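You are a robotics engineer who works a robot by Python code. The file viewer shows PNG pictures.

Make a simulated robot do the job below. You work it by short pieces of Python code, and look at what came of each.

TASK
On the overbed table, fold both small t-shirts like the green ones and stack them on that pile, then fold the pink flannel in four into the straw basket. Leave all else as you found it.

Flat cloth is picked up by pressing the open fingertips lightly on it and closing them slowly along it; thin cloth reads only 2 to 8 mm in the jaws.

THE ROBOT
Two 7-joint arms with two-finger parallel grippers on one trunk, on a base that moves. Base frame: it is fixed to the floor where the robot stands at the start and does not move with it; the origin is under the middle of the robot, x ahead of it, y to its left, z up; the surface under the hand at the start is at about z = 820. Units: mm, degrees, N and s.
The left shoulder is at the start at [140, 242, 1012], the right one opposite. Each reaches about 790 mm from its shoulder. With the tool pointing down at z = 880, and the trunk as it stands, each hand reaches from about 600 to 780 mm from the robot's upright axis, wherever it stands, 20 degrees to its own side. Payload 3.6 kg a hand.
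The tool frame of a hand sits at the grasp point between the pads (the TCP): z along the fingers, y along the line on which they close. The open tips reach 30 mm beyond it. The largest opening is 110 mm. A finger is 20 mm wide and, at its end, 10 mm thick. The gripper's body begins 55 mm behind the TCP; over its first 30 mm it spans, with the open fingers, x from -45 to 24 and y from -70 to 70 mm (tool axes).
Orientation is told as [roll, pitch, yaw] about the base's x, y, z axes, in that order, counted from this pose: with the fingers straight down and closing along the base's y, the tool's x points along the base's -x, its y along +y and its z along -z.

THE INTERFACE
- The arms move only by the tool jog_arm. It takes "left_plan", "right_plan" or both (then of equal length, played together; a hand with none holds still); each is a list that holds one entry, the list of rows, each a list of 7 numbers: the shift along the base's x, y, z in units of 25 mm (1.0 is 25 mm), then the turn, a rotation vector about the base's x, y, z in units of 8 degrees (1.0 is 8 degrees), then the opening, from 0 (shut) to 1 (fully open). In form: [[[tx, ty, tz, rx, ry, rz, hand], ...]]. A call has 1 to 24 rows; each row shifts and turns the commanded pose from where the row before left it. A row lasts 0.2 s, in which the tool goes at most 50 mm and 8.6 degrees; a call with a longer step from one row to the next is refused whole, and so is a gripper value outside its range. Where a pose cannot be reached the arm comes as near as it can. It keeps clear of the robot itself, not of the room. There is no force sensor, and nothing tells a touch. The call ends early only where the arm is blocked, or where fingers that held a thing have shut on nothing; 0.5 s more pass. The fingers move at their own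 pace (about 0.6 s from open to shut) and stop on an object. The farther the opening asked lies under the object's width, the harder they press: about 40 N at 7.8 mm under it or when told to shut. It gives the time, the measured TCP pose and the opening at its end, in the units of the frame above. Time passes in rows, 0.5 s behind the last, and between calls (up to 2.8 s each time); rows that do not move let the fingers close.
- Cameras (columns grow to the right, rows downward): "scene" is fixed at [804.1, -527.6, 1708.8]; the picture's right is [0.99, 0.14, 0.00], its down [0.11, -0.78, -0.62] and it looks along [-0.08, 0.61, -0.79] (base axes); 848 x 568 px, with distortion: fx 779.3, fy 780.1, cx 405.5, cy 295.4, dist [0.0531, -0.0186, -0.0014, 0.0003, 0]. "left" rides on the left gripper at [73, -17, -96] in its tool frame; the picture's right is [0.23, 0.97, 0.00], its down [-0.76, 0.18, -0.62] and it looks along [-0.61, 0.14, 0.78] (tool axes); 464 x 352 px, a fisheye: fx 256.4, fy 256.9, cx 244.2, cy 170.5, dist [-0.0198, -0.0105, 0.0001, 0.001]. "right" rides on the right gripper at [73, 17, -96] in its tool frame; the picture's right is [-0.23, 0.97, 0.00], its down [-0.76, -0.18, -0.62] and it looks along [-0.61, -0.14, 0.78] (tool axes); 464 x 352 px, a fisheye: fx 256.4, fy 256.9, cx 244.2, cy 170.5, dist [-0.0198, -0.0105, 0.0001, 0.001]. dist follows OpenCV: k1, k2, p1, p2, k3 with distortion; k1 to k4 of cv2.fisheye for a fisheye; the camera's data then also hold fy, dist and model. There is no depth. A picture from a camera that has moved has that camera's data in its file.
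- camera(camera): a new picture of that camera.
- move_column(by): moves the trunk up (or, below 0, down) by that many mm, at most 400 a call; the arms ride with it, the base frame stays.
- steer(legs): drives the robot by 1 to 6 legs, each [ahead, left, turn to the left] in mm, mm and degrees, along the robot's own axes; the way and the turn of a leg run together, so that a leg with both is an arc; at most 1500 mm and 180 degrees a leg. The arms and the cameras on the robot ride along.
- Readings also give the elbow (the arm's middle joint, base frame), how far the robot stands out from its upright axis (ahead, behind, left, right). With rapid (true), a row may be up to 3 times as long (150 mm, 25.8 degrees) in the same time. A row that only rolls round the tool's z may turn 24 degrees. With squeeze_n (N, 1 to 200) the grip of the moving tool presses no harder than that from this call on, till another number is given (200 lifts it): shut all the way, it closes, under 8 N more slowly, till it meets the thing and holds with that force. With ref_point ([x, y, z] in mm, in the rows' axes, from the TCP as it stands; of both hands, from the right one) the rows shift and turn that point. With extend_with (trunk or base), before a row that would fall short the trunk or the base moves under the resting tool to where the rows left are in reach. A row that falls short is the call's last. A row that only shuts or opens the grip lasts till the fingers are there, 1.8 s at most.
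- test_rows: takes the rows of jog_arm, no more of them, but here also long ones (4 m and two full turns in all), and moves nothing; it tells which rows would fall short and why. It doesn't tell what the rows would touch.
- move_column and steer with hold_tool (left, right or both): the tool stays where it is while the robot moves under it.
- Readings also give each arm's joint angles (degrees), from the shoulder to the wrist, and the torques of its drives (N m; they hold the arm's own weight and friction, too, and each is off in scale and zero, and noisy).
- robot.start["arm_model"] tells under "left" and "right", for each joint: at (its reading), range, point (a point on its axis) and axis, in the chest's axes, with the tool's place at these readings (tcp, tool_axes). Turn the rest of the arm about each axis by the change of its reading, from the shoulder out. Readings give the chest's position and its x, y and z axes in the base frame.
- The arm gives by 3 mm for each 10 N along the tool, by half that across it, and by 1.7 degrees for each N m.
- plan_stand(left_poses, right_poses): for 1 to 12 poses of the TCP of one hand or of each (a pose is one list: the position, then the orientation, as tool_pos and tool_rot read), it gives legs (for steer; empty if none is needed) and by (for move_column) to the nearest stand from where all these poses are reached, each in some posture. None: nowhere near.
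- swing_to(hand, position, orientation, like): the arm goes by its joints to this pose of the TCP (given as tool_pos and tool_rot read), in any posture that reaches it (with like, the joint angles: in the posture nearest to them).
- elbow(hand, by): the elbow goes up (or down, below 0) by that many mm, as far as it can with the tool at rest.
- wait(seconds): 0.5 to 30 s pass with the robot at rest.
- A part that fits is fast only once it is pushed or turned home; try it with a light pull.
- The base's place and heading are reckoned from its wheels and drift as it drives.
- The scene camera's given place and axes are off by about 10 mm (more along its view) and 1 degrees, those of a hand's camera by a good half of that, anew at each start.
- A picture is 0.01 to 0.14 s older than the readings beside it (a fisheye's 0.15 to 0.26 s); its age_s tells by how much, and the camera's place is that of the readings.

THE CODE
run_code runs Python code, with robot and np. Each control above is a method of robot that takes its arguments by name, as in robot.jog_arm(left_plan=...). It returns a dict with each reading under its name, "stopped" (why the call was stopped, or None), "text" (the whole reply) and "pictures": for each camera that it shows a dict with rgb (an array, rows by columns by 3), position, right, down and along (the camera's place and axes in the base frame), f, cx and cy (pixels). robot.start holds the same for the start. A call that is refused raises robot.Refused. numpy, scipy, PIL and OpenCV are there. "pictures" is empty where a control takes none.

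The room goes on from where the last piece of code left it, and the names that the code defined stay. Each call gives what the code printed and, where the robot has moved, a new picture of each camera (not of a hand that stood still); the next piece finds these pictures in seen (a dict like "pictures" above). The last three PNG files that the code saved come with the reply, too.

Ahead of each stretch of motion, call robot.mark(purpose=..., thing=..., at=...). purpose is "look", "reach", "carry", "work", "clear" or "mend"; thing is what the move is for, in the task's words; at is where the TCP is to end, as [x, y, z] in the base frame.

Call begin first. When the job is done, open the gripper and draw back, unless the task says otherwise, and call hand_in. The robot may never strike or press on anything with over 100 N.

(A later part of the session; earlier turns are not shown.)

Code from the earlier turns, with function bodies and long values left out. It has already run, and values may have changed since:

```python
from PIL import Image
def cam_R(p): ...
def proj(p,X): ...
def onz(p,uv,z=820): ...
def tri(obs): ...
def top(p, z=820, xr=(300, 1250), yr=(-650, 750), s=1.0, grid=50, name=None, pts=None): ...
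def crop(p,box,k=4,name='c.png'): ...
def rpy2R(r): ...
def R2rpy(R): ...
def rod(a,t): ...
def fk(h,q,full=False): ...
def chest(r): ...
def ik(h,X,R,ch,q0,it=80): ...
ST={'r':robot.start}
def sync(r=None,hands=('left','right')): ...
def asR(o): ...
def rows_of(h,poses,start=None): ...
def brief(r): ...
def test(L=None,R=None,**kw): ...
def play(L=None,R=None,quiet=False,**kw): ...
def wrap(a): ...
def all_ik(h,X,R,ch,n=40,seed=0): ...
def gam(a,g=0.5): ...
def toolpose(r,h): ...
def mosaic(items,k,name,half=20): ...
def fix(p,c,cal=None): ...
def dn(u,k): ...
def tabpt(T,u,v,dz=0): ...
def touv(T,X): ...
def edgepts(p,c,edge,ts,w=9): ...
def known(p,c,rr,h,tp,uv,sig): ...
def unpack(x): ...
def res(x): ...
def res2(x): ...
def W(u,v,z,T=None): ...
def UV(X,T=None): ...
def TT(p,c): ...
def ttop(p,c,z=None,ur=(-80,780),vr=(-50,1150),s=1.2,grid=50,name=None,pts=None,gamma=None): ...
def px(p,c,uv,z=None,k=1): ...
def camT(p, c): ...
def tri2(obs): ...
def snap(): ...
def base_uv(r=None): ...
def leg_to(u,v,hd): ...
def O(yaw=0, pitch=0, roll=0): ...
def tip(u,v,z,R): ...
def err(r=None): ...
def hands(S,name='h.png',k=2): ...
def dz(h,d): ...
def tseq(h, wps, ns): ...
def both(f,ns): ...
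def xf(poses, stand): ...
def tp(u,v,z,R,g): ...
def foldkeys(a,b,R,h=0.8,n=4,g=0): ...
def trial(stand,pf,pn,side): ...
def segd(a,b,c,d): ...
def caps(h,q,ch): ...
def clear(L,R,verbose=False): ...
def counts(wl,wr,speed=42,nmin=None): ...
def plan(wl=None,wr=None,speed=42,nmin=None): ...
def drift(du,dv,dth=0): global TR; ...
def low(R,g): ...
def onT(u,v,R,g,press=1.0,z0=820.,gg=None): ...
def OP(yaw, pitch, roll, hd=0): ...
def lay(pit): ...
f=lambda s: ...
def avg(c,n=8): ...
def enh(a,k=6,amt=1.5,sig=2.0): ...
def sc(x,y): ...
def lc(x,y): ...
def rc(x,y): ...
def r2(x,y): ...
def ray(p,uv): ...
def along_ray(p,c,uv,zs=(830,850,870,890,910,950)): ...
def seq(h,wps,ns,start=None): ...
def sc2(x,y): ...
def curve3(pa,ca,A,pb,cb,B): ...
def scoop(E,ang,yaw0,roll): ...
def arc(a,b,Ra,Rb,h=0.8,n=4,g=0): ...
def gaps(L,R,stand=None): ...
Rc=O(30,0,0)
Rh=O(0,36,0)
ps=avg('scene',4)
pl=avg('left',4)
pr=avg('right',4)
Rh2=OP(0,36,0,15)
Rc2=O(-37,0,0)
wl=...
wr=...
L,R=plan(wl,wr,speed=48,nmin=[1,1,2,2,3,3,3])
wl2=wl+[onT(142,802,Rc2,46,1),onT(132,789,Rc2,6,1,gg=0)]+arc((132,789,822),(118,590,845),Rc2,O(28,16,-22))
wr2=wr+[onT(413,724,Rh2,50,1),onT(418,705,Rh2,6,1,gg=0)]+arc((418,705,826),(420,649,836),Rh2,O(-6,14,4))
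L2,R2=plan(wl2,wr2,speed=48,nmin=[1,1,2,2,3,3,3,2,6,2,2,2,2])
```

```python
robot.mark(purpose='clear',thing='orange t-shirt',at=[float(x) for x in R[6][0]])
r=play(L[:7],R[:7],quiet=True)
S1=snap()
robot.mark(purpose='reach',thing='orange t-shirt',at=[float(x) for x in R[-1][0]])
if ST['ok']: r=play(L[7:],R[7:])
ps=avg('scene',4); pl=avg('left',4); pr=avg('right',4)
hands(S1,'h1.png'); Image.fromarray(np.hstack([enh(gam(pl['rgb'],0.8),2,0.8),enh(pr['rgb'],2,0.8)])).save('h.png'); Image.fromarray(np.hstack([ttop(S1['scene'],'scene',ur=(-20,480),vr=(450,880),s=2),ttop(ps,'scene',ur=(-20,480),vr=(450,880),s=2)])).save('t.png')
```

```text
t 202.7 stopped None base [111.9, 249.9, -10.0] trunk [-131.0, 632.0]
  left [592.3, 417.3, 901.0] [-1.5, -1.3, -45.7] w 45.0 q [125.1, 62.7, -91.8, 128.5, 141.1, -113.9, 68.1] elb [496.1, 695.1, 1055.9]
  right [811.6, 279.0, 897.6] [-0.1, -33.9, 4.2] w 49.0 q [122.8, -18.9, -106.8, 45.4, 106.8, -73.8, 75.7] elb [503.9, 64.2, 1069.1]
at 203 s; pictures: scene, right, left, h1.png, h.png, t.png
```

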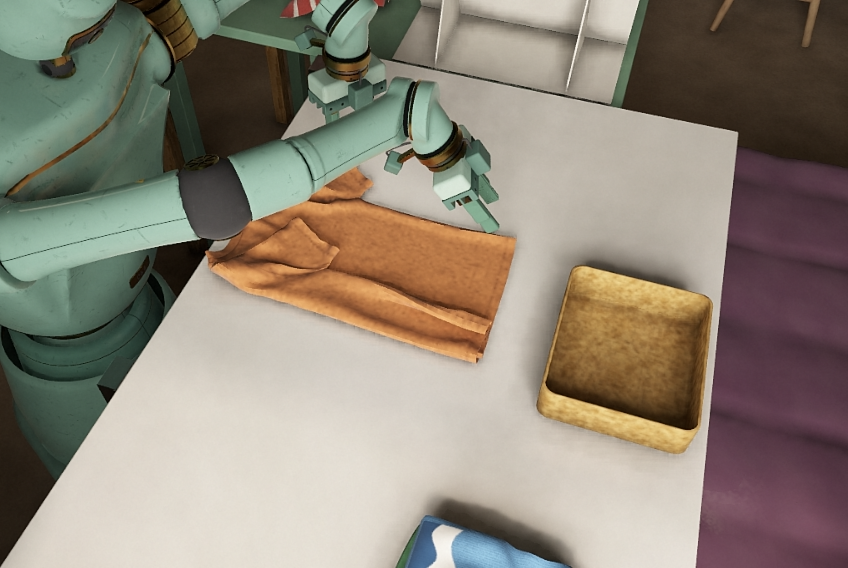

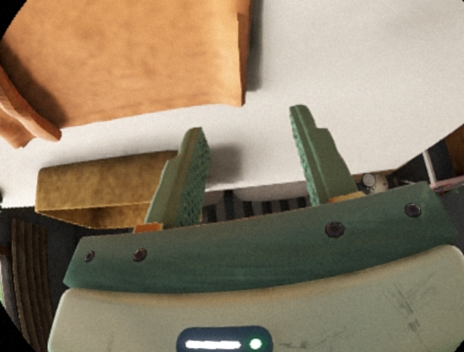

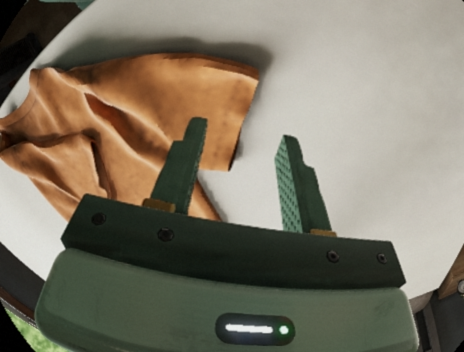

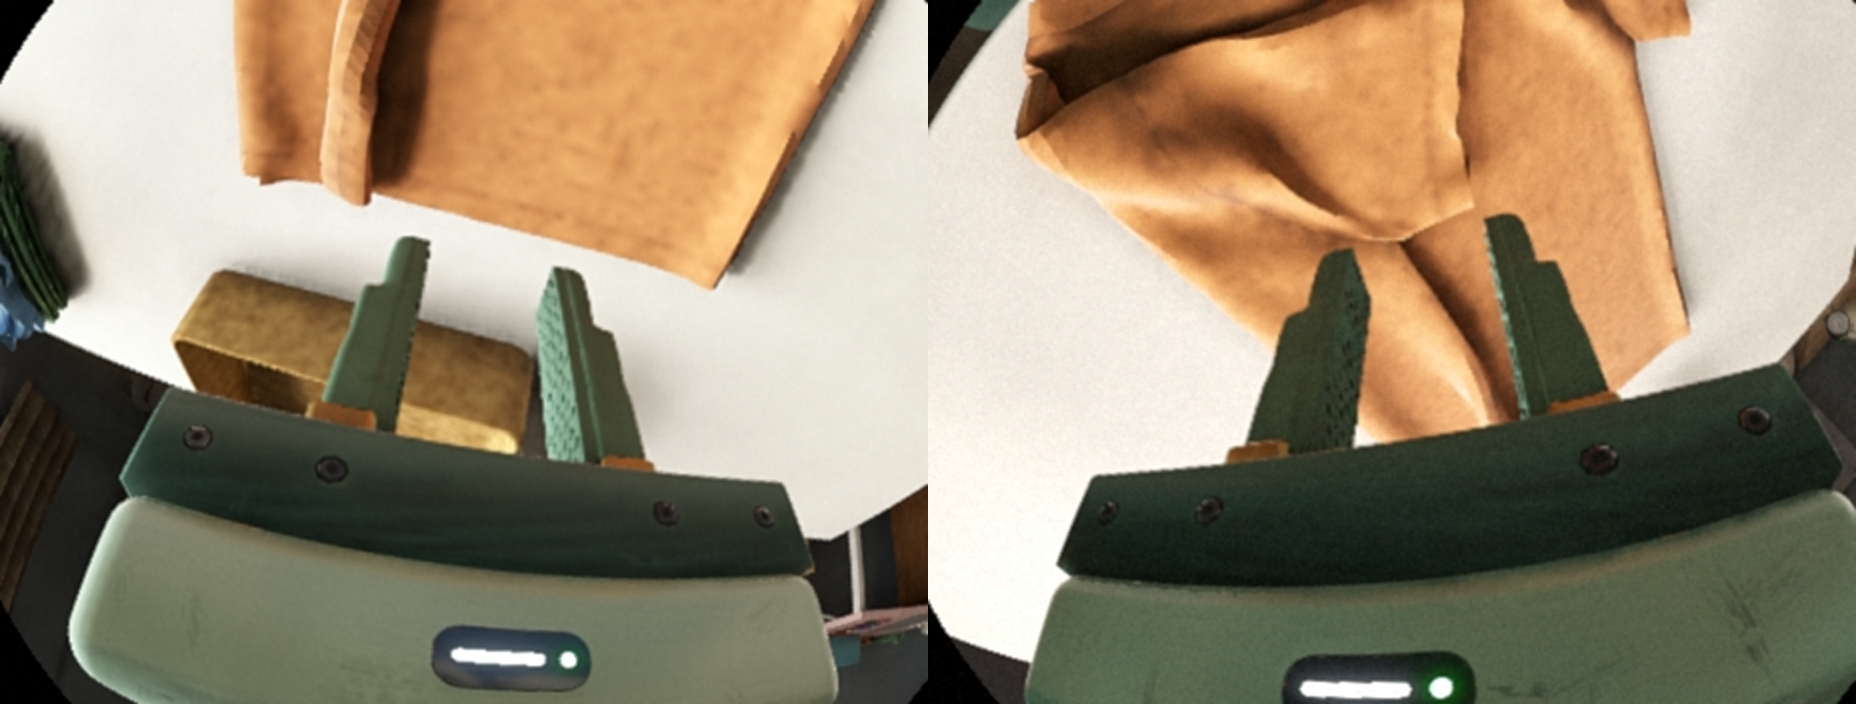

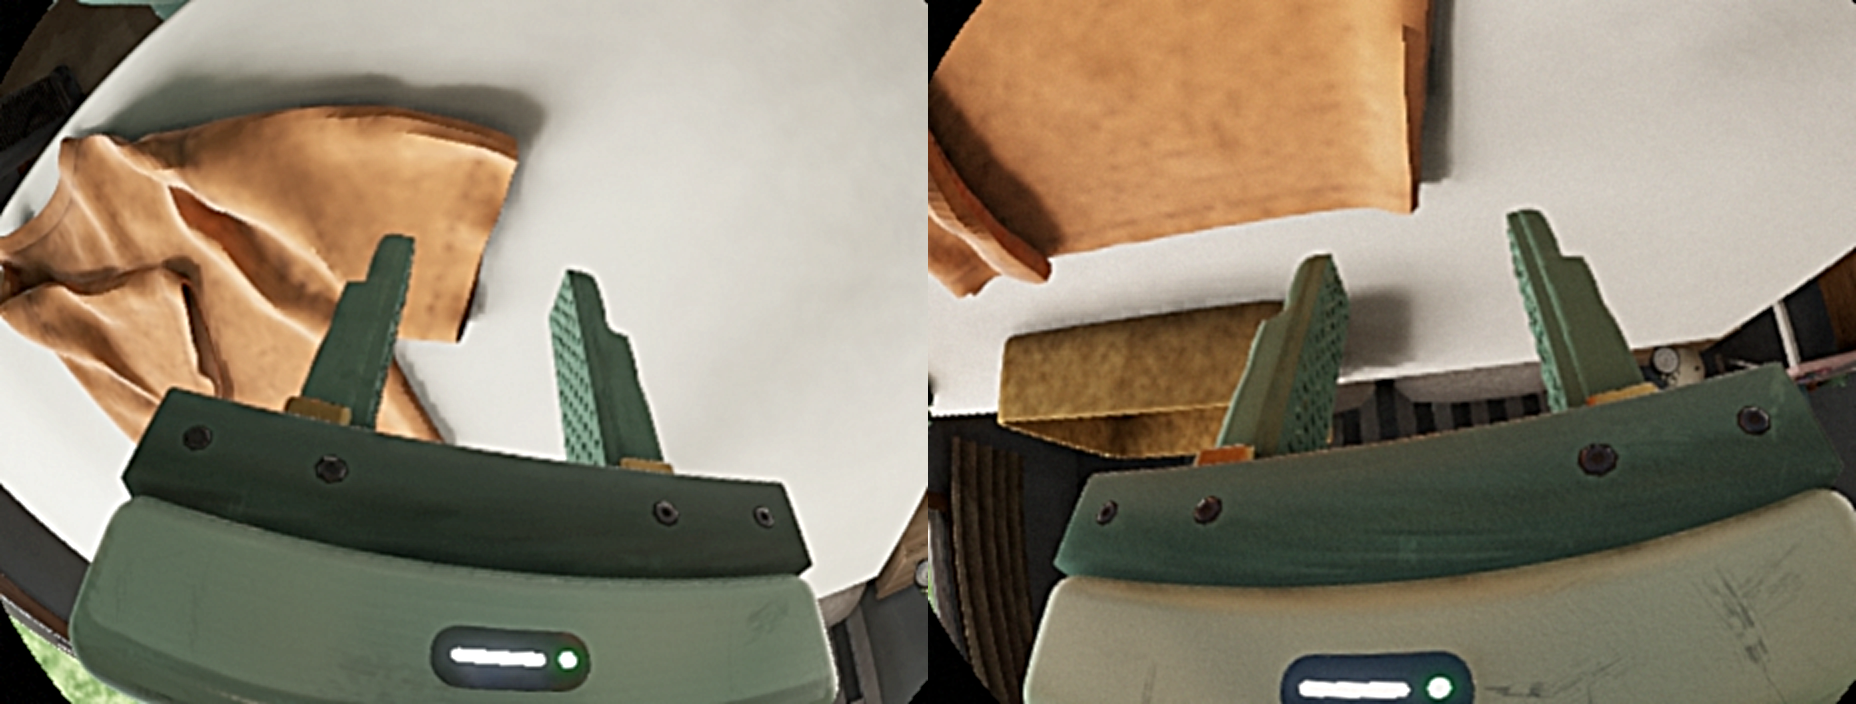

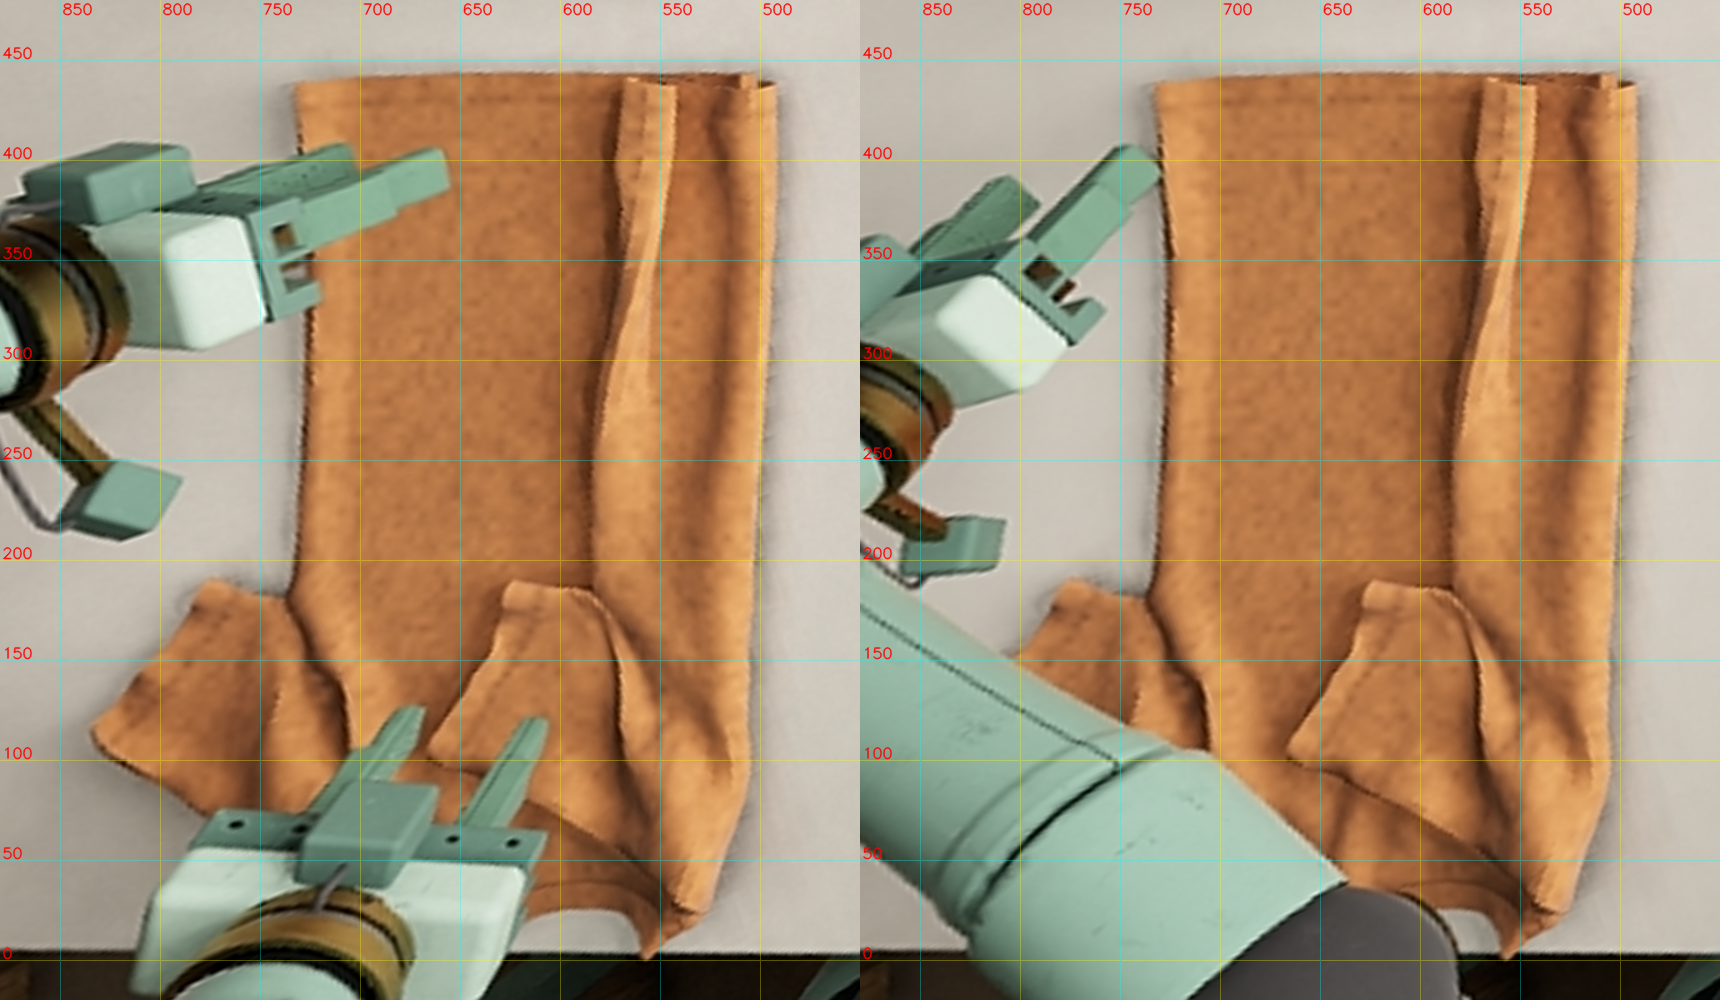

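```python
print(px(pl,'left',[(258,77),(230,170)],826), px(pr,'right',[(243,105),(246,50)],826))
wl=[onT(142,802,Rc2,46,1),onT(142,802,Rc2,46,1.5),onT(132,789,Rc2,6,1.5,gg=0),onT(132,789,Rc2,6,1,gg=0),(130,782,858,O(-30,2,-2),0)]
wr=[onT(412,724,Rh2,50,1),onT(412,724,Rh2,50,1.5),onT(417,705,Rh2,6,1.5,gg=0),onT(417,705,Rh2,6,1,gg=0),(418,701,842,OP(0,34,0,12),0)]
for pe,ro,pl_,rl_ in [(22,6,16,-22),(22,8,14,-28),(20,12,12,-28),(24,8,14,-32)]:
    al=[(126,745,895,O(-16,6,-9),0),(122,692,912,O(-2,10,rl_*0.55),0),(118,632,892,O(12,pl_*0.85,rl_*0.85),0),(116,592,848,O(24,pl_,rl_),0)]
    ar=[(420,692,852,O(6,31,ro*.7),0),(421,677,857,O(2,27,ro),0),(421,660,851,O(-2,pe+1,ro),0),(422,649,836,O(-4,pe,ro),0)]
    L2,R2=plan(wl+al,wr+ar,speed=36,nmin=[2,1,6,1,2,2,2,2,2]); print(pe,ro,pl_,rl_,*gaps(L2,R2),sep='\n')
```

```text
[[127.  824.6]
 [197.3 769.5]] [[449.1 718.1]
 [385.9 717.6]]
22
6
16
-22
[75, 72, 72, 75, 78, 80, 83, 85, 88, 88, 92, 96, 98, 88, 81, 75, 70, 64, 60, 58, 59]
[0.0, 0.3, 0.5, 0.0, 0.0, 0.0, 0.0, 0.0, 0.0, 0.0, 0.5, 0.0, 0.0, 0.9, 0.3, 0.3, 0.1, 0.1, 0.1, 0.1, 0.1]
22
8
14
-28
[75, 72, 72, 75, 78, 80, 83, 85, 88, 88, 92, 96, 100, 92, 89, 87, 82, 78, 75, 74, 74]
[0.0, 0.3, 0.5, 0.0, 0.0, 0.0, 0.0, 0.0, 0.0, 0.0, 0.5, 0.0, 0.4, 0.4, 0.4, 0.3, 0.1, 0.1, 0.1, 0.1, 1.7]
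20
12
12
-28
[75, 72, 72, 75, 78, 80, 83, 85, 88, 88, 92, 96, 103, 100, 99, 99, 95, 90, 85, 83, 84]
[0.0, 0.3, 0.5, 0.0, 0.0, 0.0, 0.0, 0.0, 0.0, 0.0, 0.5, 0.0, 0.1, 0.1, 0.0, 0.5, 0.3, 0.3, 0.4, 0.1, 0.1]
24
8
14
-32
[75, 72, 72, 75, 78, 80, 83, 85, 88, 88, 92, 96, 100, 92, 90, 90, 90, 86, 83, 81, 77, 77]
[0.0, 0.3, 0.5, 0.0, 0.0, 0.0, 0.0, 0.0, 0.0, 0.0, 0.5, 0.0, 0.4, 0.4, 0.1, 0.2, 0.1, 0.1, 0.1, 0.1, 3.6, 6.2]
at 203 s; pictures: none, as the robot has not moved
```

```python
wl=[onT(149,798,Rc2,46,1),onT(149,798,Rc2,46,1.5),onT(138,784,Rc2,6,1.5,gg=0),onT(138,784,Rc2,6,1,gg=0),(135,779,858,O(-30,2,-2),0)]
wr=[onT(413,718,Rh2,50,1),onT(413,718,Rh2,50,1.5),onT(418,699,Rh2,6,1.5,gg=0),onT(418,699,Rh2,6,1,gg=0),(419,696,842,OP(0,34,0,12),0)]
L,R=plan(wl,wr,speed=36,nmin=[2,1,6,1,2]); print(len(R),test(L,R))
robot.mark(purpose='reach',thing='orange t-shirt',at=[float(x) for x in R[-4][0]])
r=play(L,R)
pl=avg('left',3); pr=avg('right',3); Image.fromarray(np.hstack([enh(gam(pl['rgb'],0.8),2,0.8),enh(pr['rgb'],2,0.8)])).save('h1.png')
if ST['ok'] and r['left_grip_width']>1.5 and r['right_grip_width']>1.5:
    al=[(131,745,895,O(-16,6,-9),0),(127,692,912,O(-2,10,-13),0),(123,632,892,O(12,13,-20),0),(121,596,848,O(24,15,-24),0)]
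    ar=[(420,688,851,O(6,31,5),0),(421,674,856,O(2,27,7),0),(421,658,850,O(-2,23,7),0),(422,646,836,O(-4,22,7),0)]
    L,R=plan(al,ar,speed=36,nmin=2); print(len(R),test(L,R),clear(L,R))
    robot.mark(purpose='work',thing='orange t-shirt',at=[float(x) for x in L[-1][0]])
    r=play(L,R); err()
ps=avg('scene',4); pl=avg('left',4); pr=avg('right',4)
Image.fromarray(np.hstack([enh(gam(pl['rgb'],0.8),2,0.8),enh(pr['rgb'],2,0.8)])).save('h.png'); Image.fromarray(np.hstack([ttop(q,c,z=827,ur=(-20,480),vr=(460,760),s=2) for q,c in ((ps,'scene'),(pl,'left'),(pr,'right'))])).save('t.png')
```

```text
12 every row is in reach
t 206.6 stopped None base [111.9, 249.9, -10.0] trunk [-131.0, 632.0]
  left [575.5, 392.1, 887.5] [-0.5, -2.9, -39.7] w 3.1 q [124.5, 59.5, -92.7, 133.3, 135.8, -109.1, 79.2] elb [509.0, 682.9, 1057.0]
  right [825.2, 259.4, 867.2] [-0.3, -34.0, 2.1] w 2.5 q [119.9, -18.2, -110.0, 43.9, 104.9, -70.5, 75.7] elb [509.1, 59.1, 1052.1]
9 every row is in reach [98, 89, 84, 79, 74, 69, 65, 67, 71]
t 208.9 stopped None base [111.9, 249.9, -10.0] trunk [-131.0, 632.0]
  left [526.2, 226.2, 873.8] [-27.7, -2.8, 18.1] w 3.1 q [124.6, 37.3, -97.7, 141.3, 97.4, -74.8, 157.7] elb [573.2, 581.9, 1075.9]
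  right [824.7, 208.7, 863.8] [8.9, -21.2, -16.7] w 2.5 q [117.7, -13.2, -104.0, 39.2, 116.2, -79.9, 81.8] elb [513.9, 33.1, 1046.0]
   left cmd z 874.5 meas-cmd [-0.17  0.29 -0.67] tq [10.61, 0.35, 5.88, -0.46, -0.14, 0.24, 0.04] w 3.1
   right cmd z 863.6 meas-cmd [-0.77 -0.78  0.19] tq [16.14, 1.71, 4.88, -1.98, -0.19, 0.11, -0.03] w 2.5
at 209 s; pictures: scene, right, left, h1.png, h.png, t.png
```

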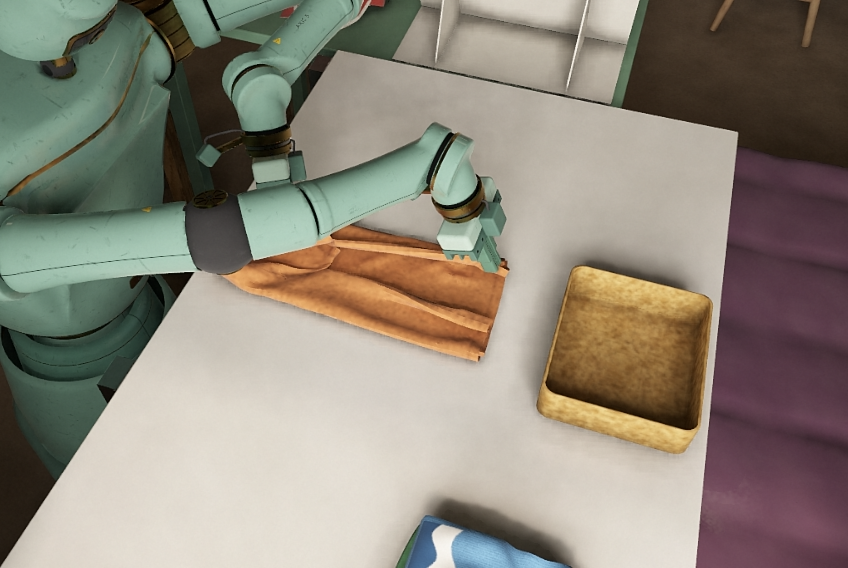

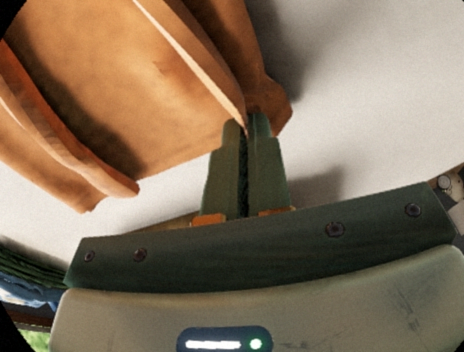

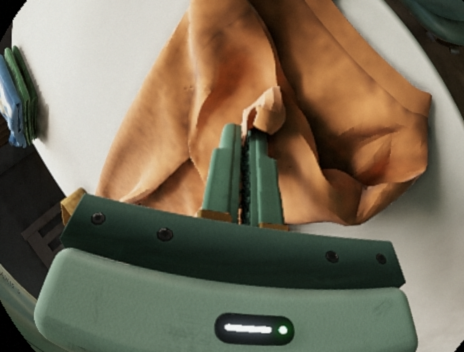

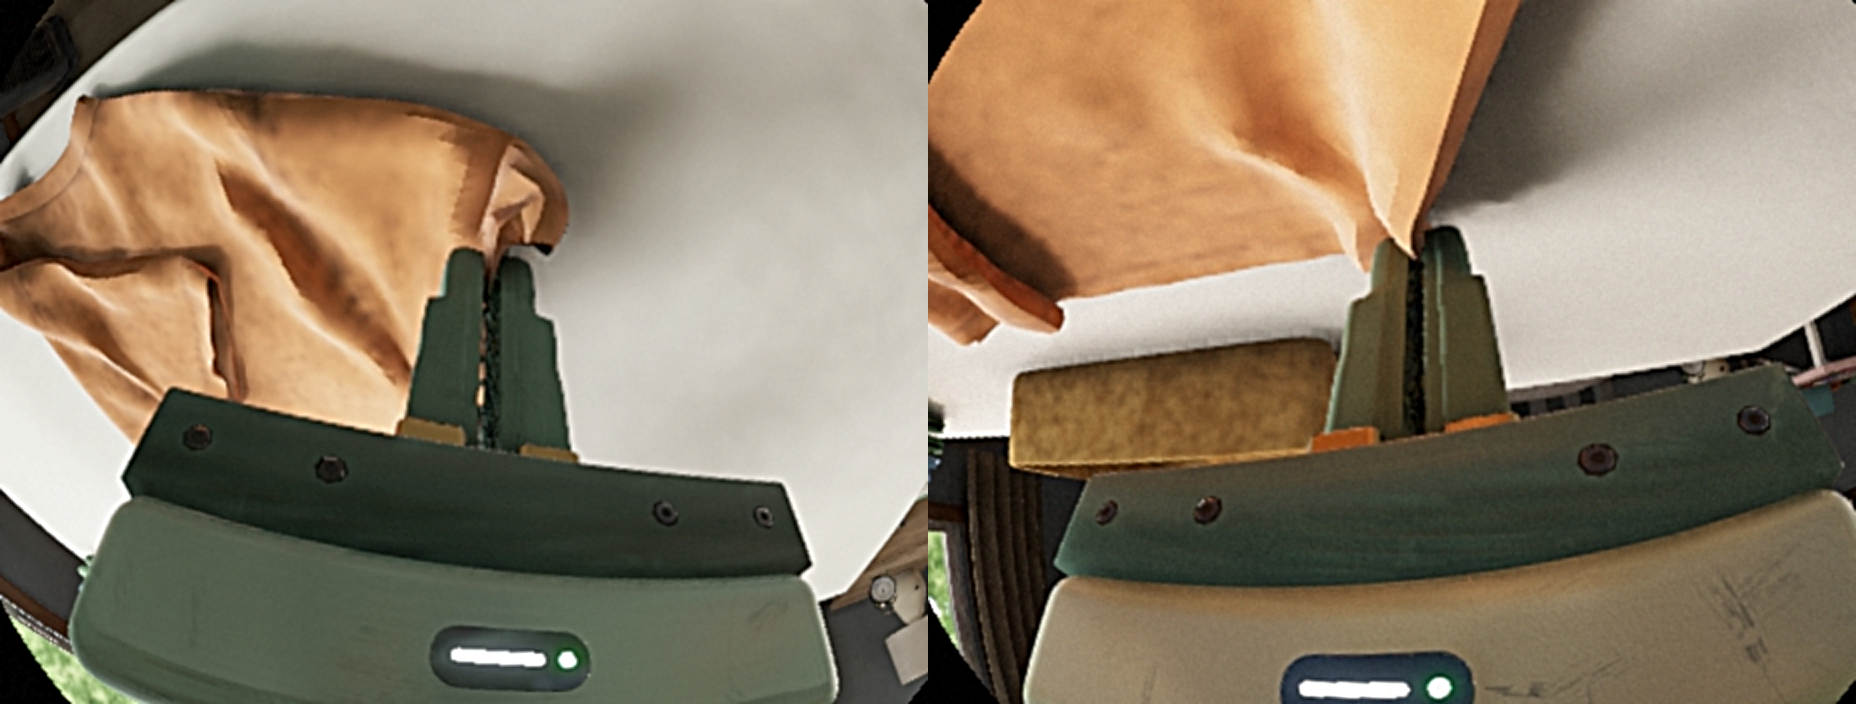

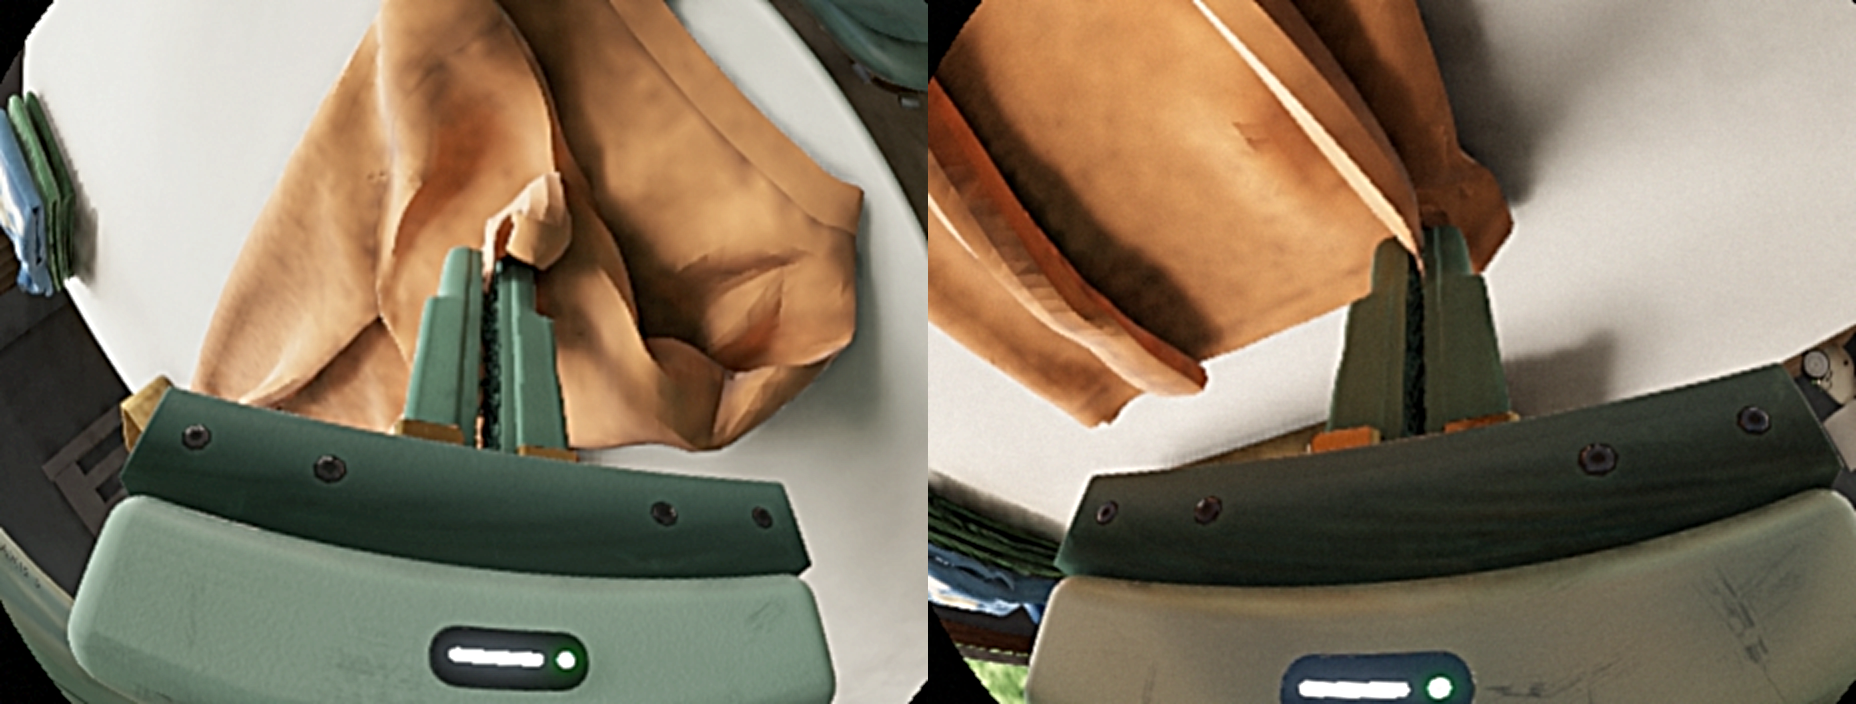

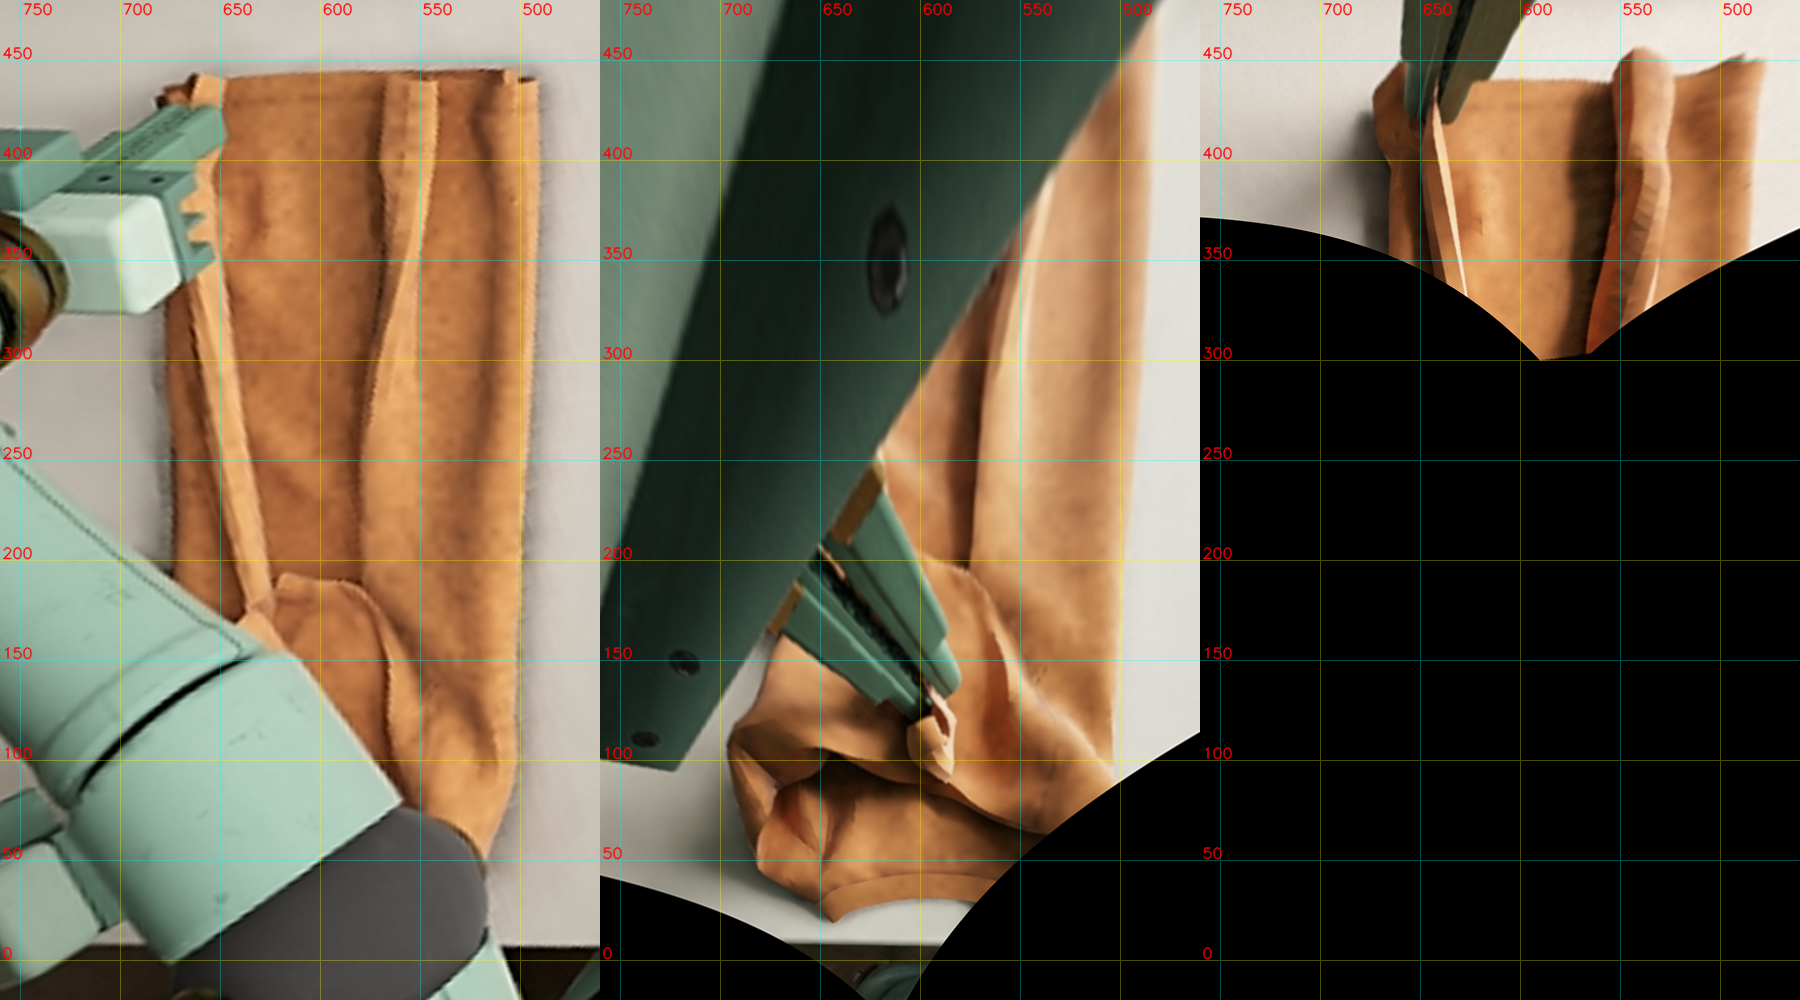

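```python
wl=[(113,579,847,O(24,13,-22),0),(114,577,847,O(24,13,-22),16),(122,560,848,O(24,13,-22),30),(124,590,898,O(16,10,-20),36),(120,690,925,O(-20,0,-16),42),(100,720,925,O(-50,-6,-14),46)]
wr=[(421,637,835,O(-4,22,7),0),(421,635,834,O(-4,22,7),16),(421,616,833,O(-4,22,7),30),(414,585,885,O(0,20,8),36),(330,440,925,O(20,12,12),42),(170,420,925,O(50,2,14),46)]
L,R=plan(wl,wr,speed=48,nmin=[1,1,2,2,3,3]); print(len(R),test(L,R),clear(L,R))
```

```text
15 every row is in reach [71, 70, 70, 70, 85, 100, 109, 122, 149, 176, 200, 195, 194, 200, 211]
at 209 s; pictures: scene
```

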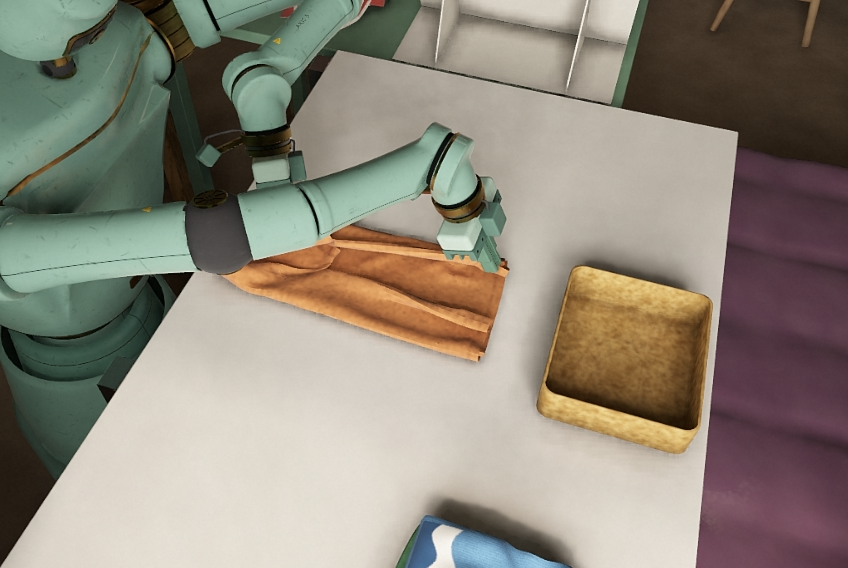

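```python
robot.mark(purpose='clear',thing='orange t-shirt',at=[float(x) for x in R[-1][0]])
r=play(L,R)
ps=avg('scene',4); pl=avg('left',4); pr=avg('right',4)
Image.fromarray(np.hstack([enh(gam(pl['rgb'],0.8),2,0.8),enh(pr['rgb'],2,0.8)])).save('h.png'); Image.fromarray(np.hstack([ttop(q,c,z=827,ur=(-20,480),vr=(460,760),s=2) for q,c in ((ps,'scene'),(pl,'left'),(pr,'right'))])).save('t.png')
```

```text
t 212.7 stopped None base [111.9, 249.9, -10.0] trunk [-131.0, 632.0]
  left [536.7, 345.3, 953.5] [-13.7, -7.1, -59.8] w 44.7 q [124.1, 55.3, -79.7, 129.7, 154.1, -107.8, 61.9] elb [521.9, 666.1, 1066.1]
  right [547.5, 23.3, 955.3] [7.5, -11.9, 38.9] w 45.9 q [134.5, 48.7, -94.3, 120.5, 142.8, -96.2, 51.3] elb [374.0, -260.9, 1105.0]
at 213 s; pictures: scene, right, left, h.png, t.png
```

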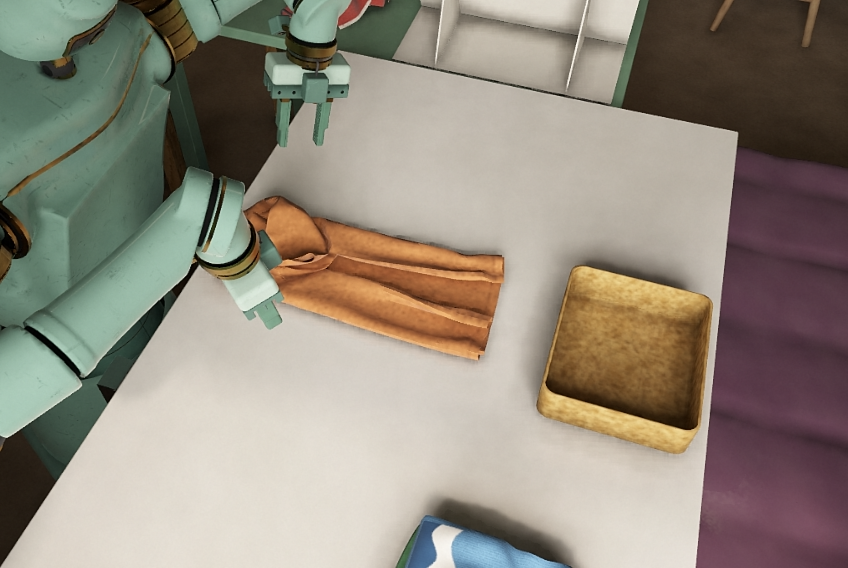

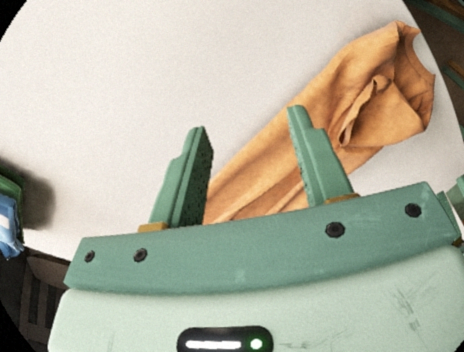

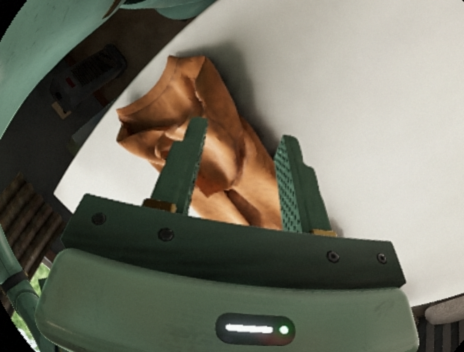

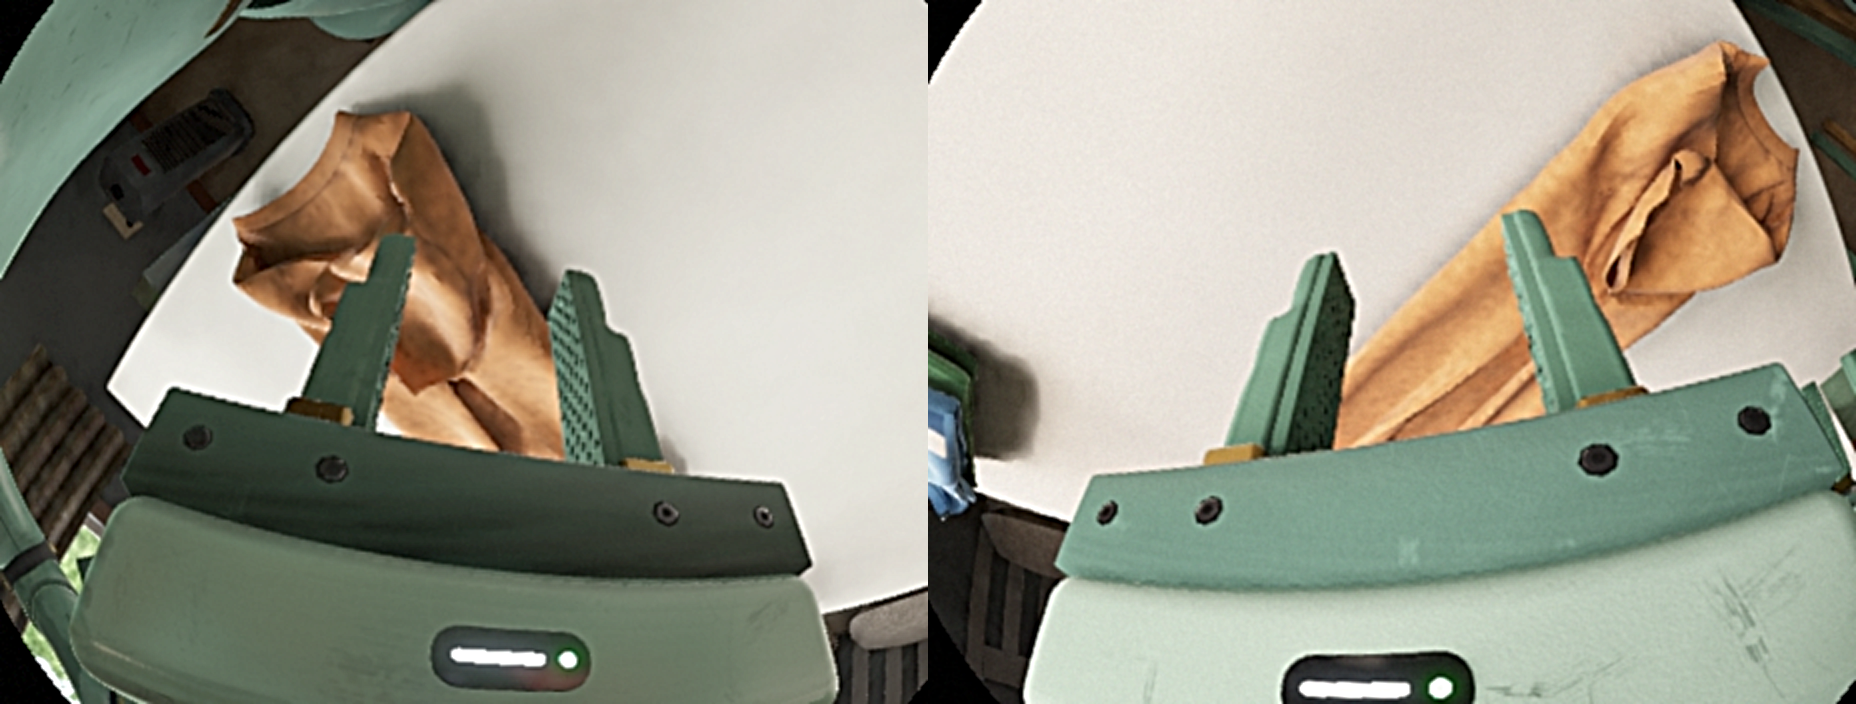

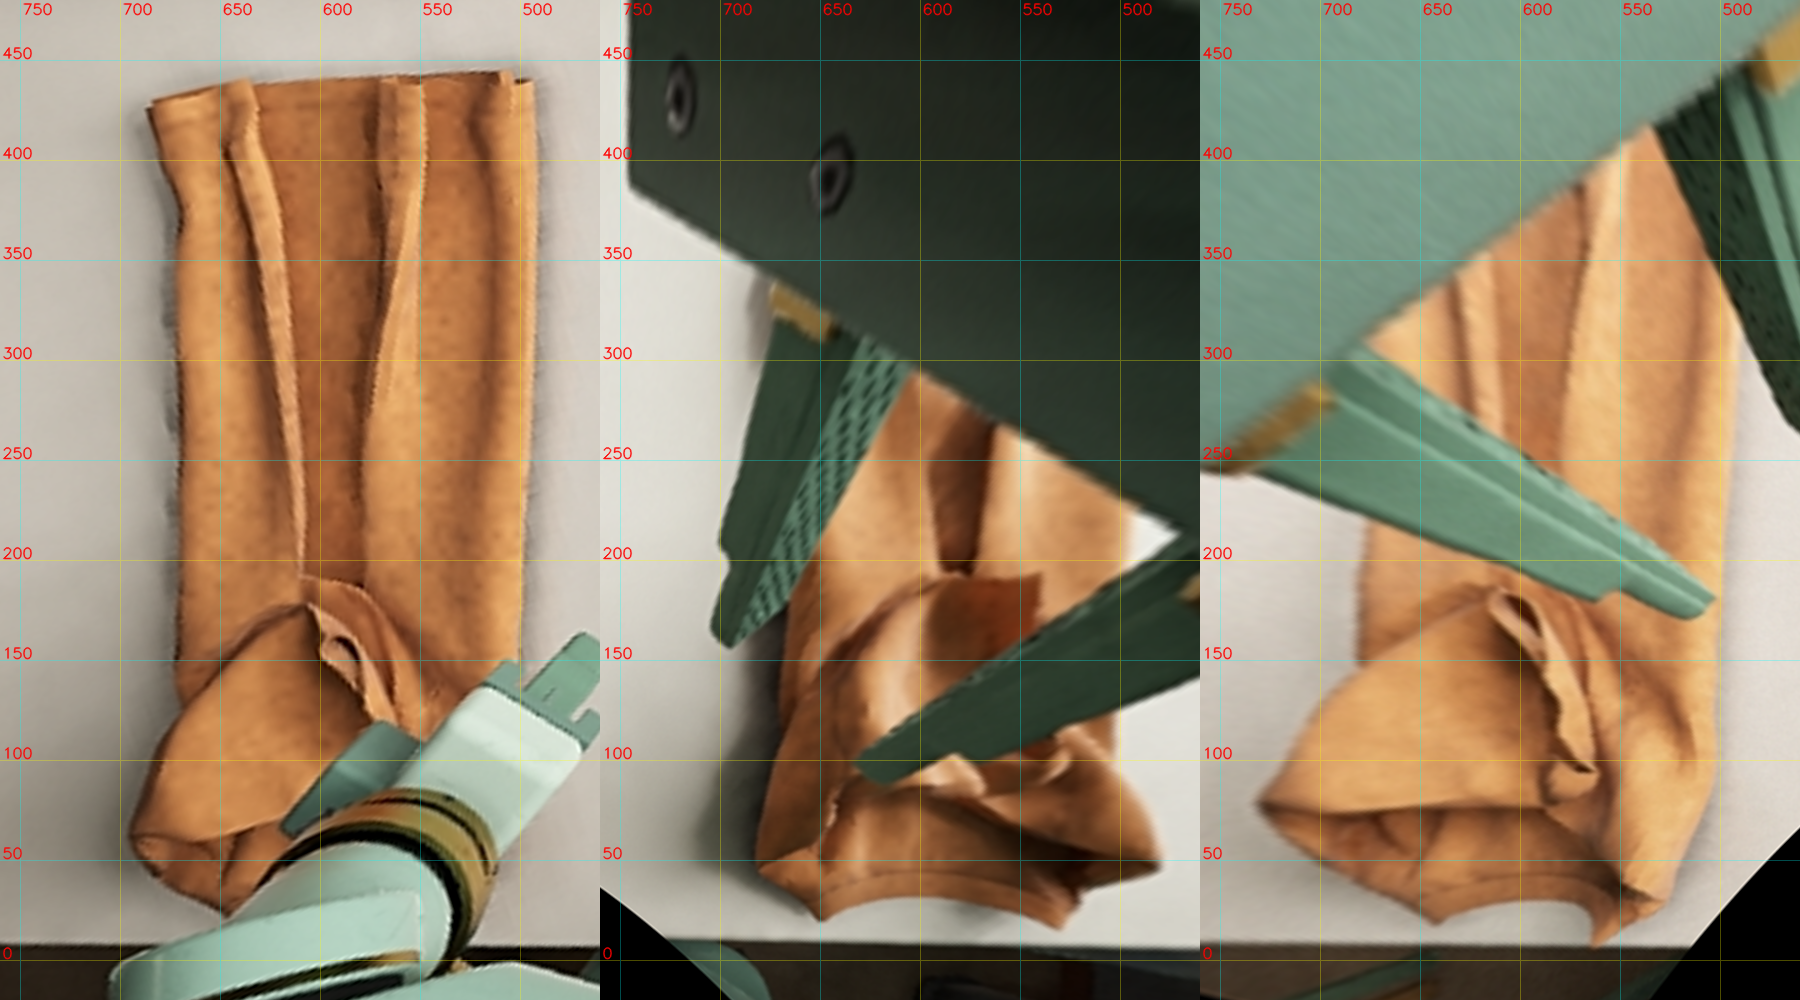

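```python
def h2(x,y,right=False): return dn((x-(928 if right else 0),y),2)
print('neckL',tri2([(pl,'left',h2(338,113)),(pr,'right',h2(1798,150,1))]))
print('neckR',tri2([(pl,'left',h2(233,219)),(pr,'right',h2(1768,62,1))]))
print('cornL',tri2([(pl,'left',h2(410,113)),(pr,'right',h2(1778,262,1))]))
print('cornR',tri2([(pl,'left',h2(234,282)),(pr,'right',h2(1722,42,1))]))
print('cuff',tri2([(pl,'left',h2(417,395)),(pr,'right',h2(1615,292,1))]))
robot.mark(purpose='reach',thing='orange t-shirt',at=[float(x) for x in W(45,595,850)])
r=robot.steer(legs=[leg_to(-325,590,0)]); ST['r']=r; sync(); brief(r); print(base_uv())
ps=avg('scene',4); pl2=avg('left',4); pr2=avg('right',4)
Image.fromarray(np.hstack([enh(gam(pl2['rgb'],0.8),2,0.8),enh(pr2['rgb'],2,0.8)])).save('h.png'); Image.fromarray(np.hstack([ttop(q,c,z=824,ur=(-20,480),vr=(460,760),s=2) for q,c in ((ps,'scene'),(pl2,'left'),(pr2,'right'))])).save('t.png')
```

```text
neckL (array([ 18.4, 646.8, 823.7]), [1.5, 1.5])
neckR (array([ 16.6, 548.3, 841.6]), [1.7, 1.7])
cornL (array([ 63.5, 694.5, 848.6]), [17.6, 17.6])
cornR (array([ 41.5, 510.2, 848.3]), [5.5, 5.5])
cuff (array([174.1, 577.3, 856.3]), [0.9, 0.9])
t 213.9 stopped None base [89.0, 281.2, -9.8] trunk [-131.0, 632.0]
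  left [516.2, 379.3, 953.7] [-13.6, -7.1, -59.5] w 44.7 q [124.1, 55.3, -79.7, 129.7, 154.0, -107.8, 62.0] elb [501.0, 700.0, 1065.8]
  right [527.9, 57.6, 955.4] [7.5, -11.9, 39.0] w 45.9 q [134.5, 48.6, -94.3, 120.4, 142.9, -96.2, 51.3] elb [355.0, -227.0, 1104.9]
[-327.15  587.67    0.02]
at 214 s; pictures: scene, right, left, h.png, t.png
```

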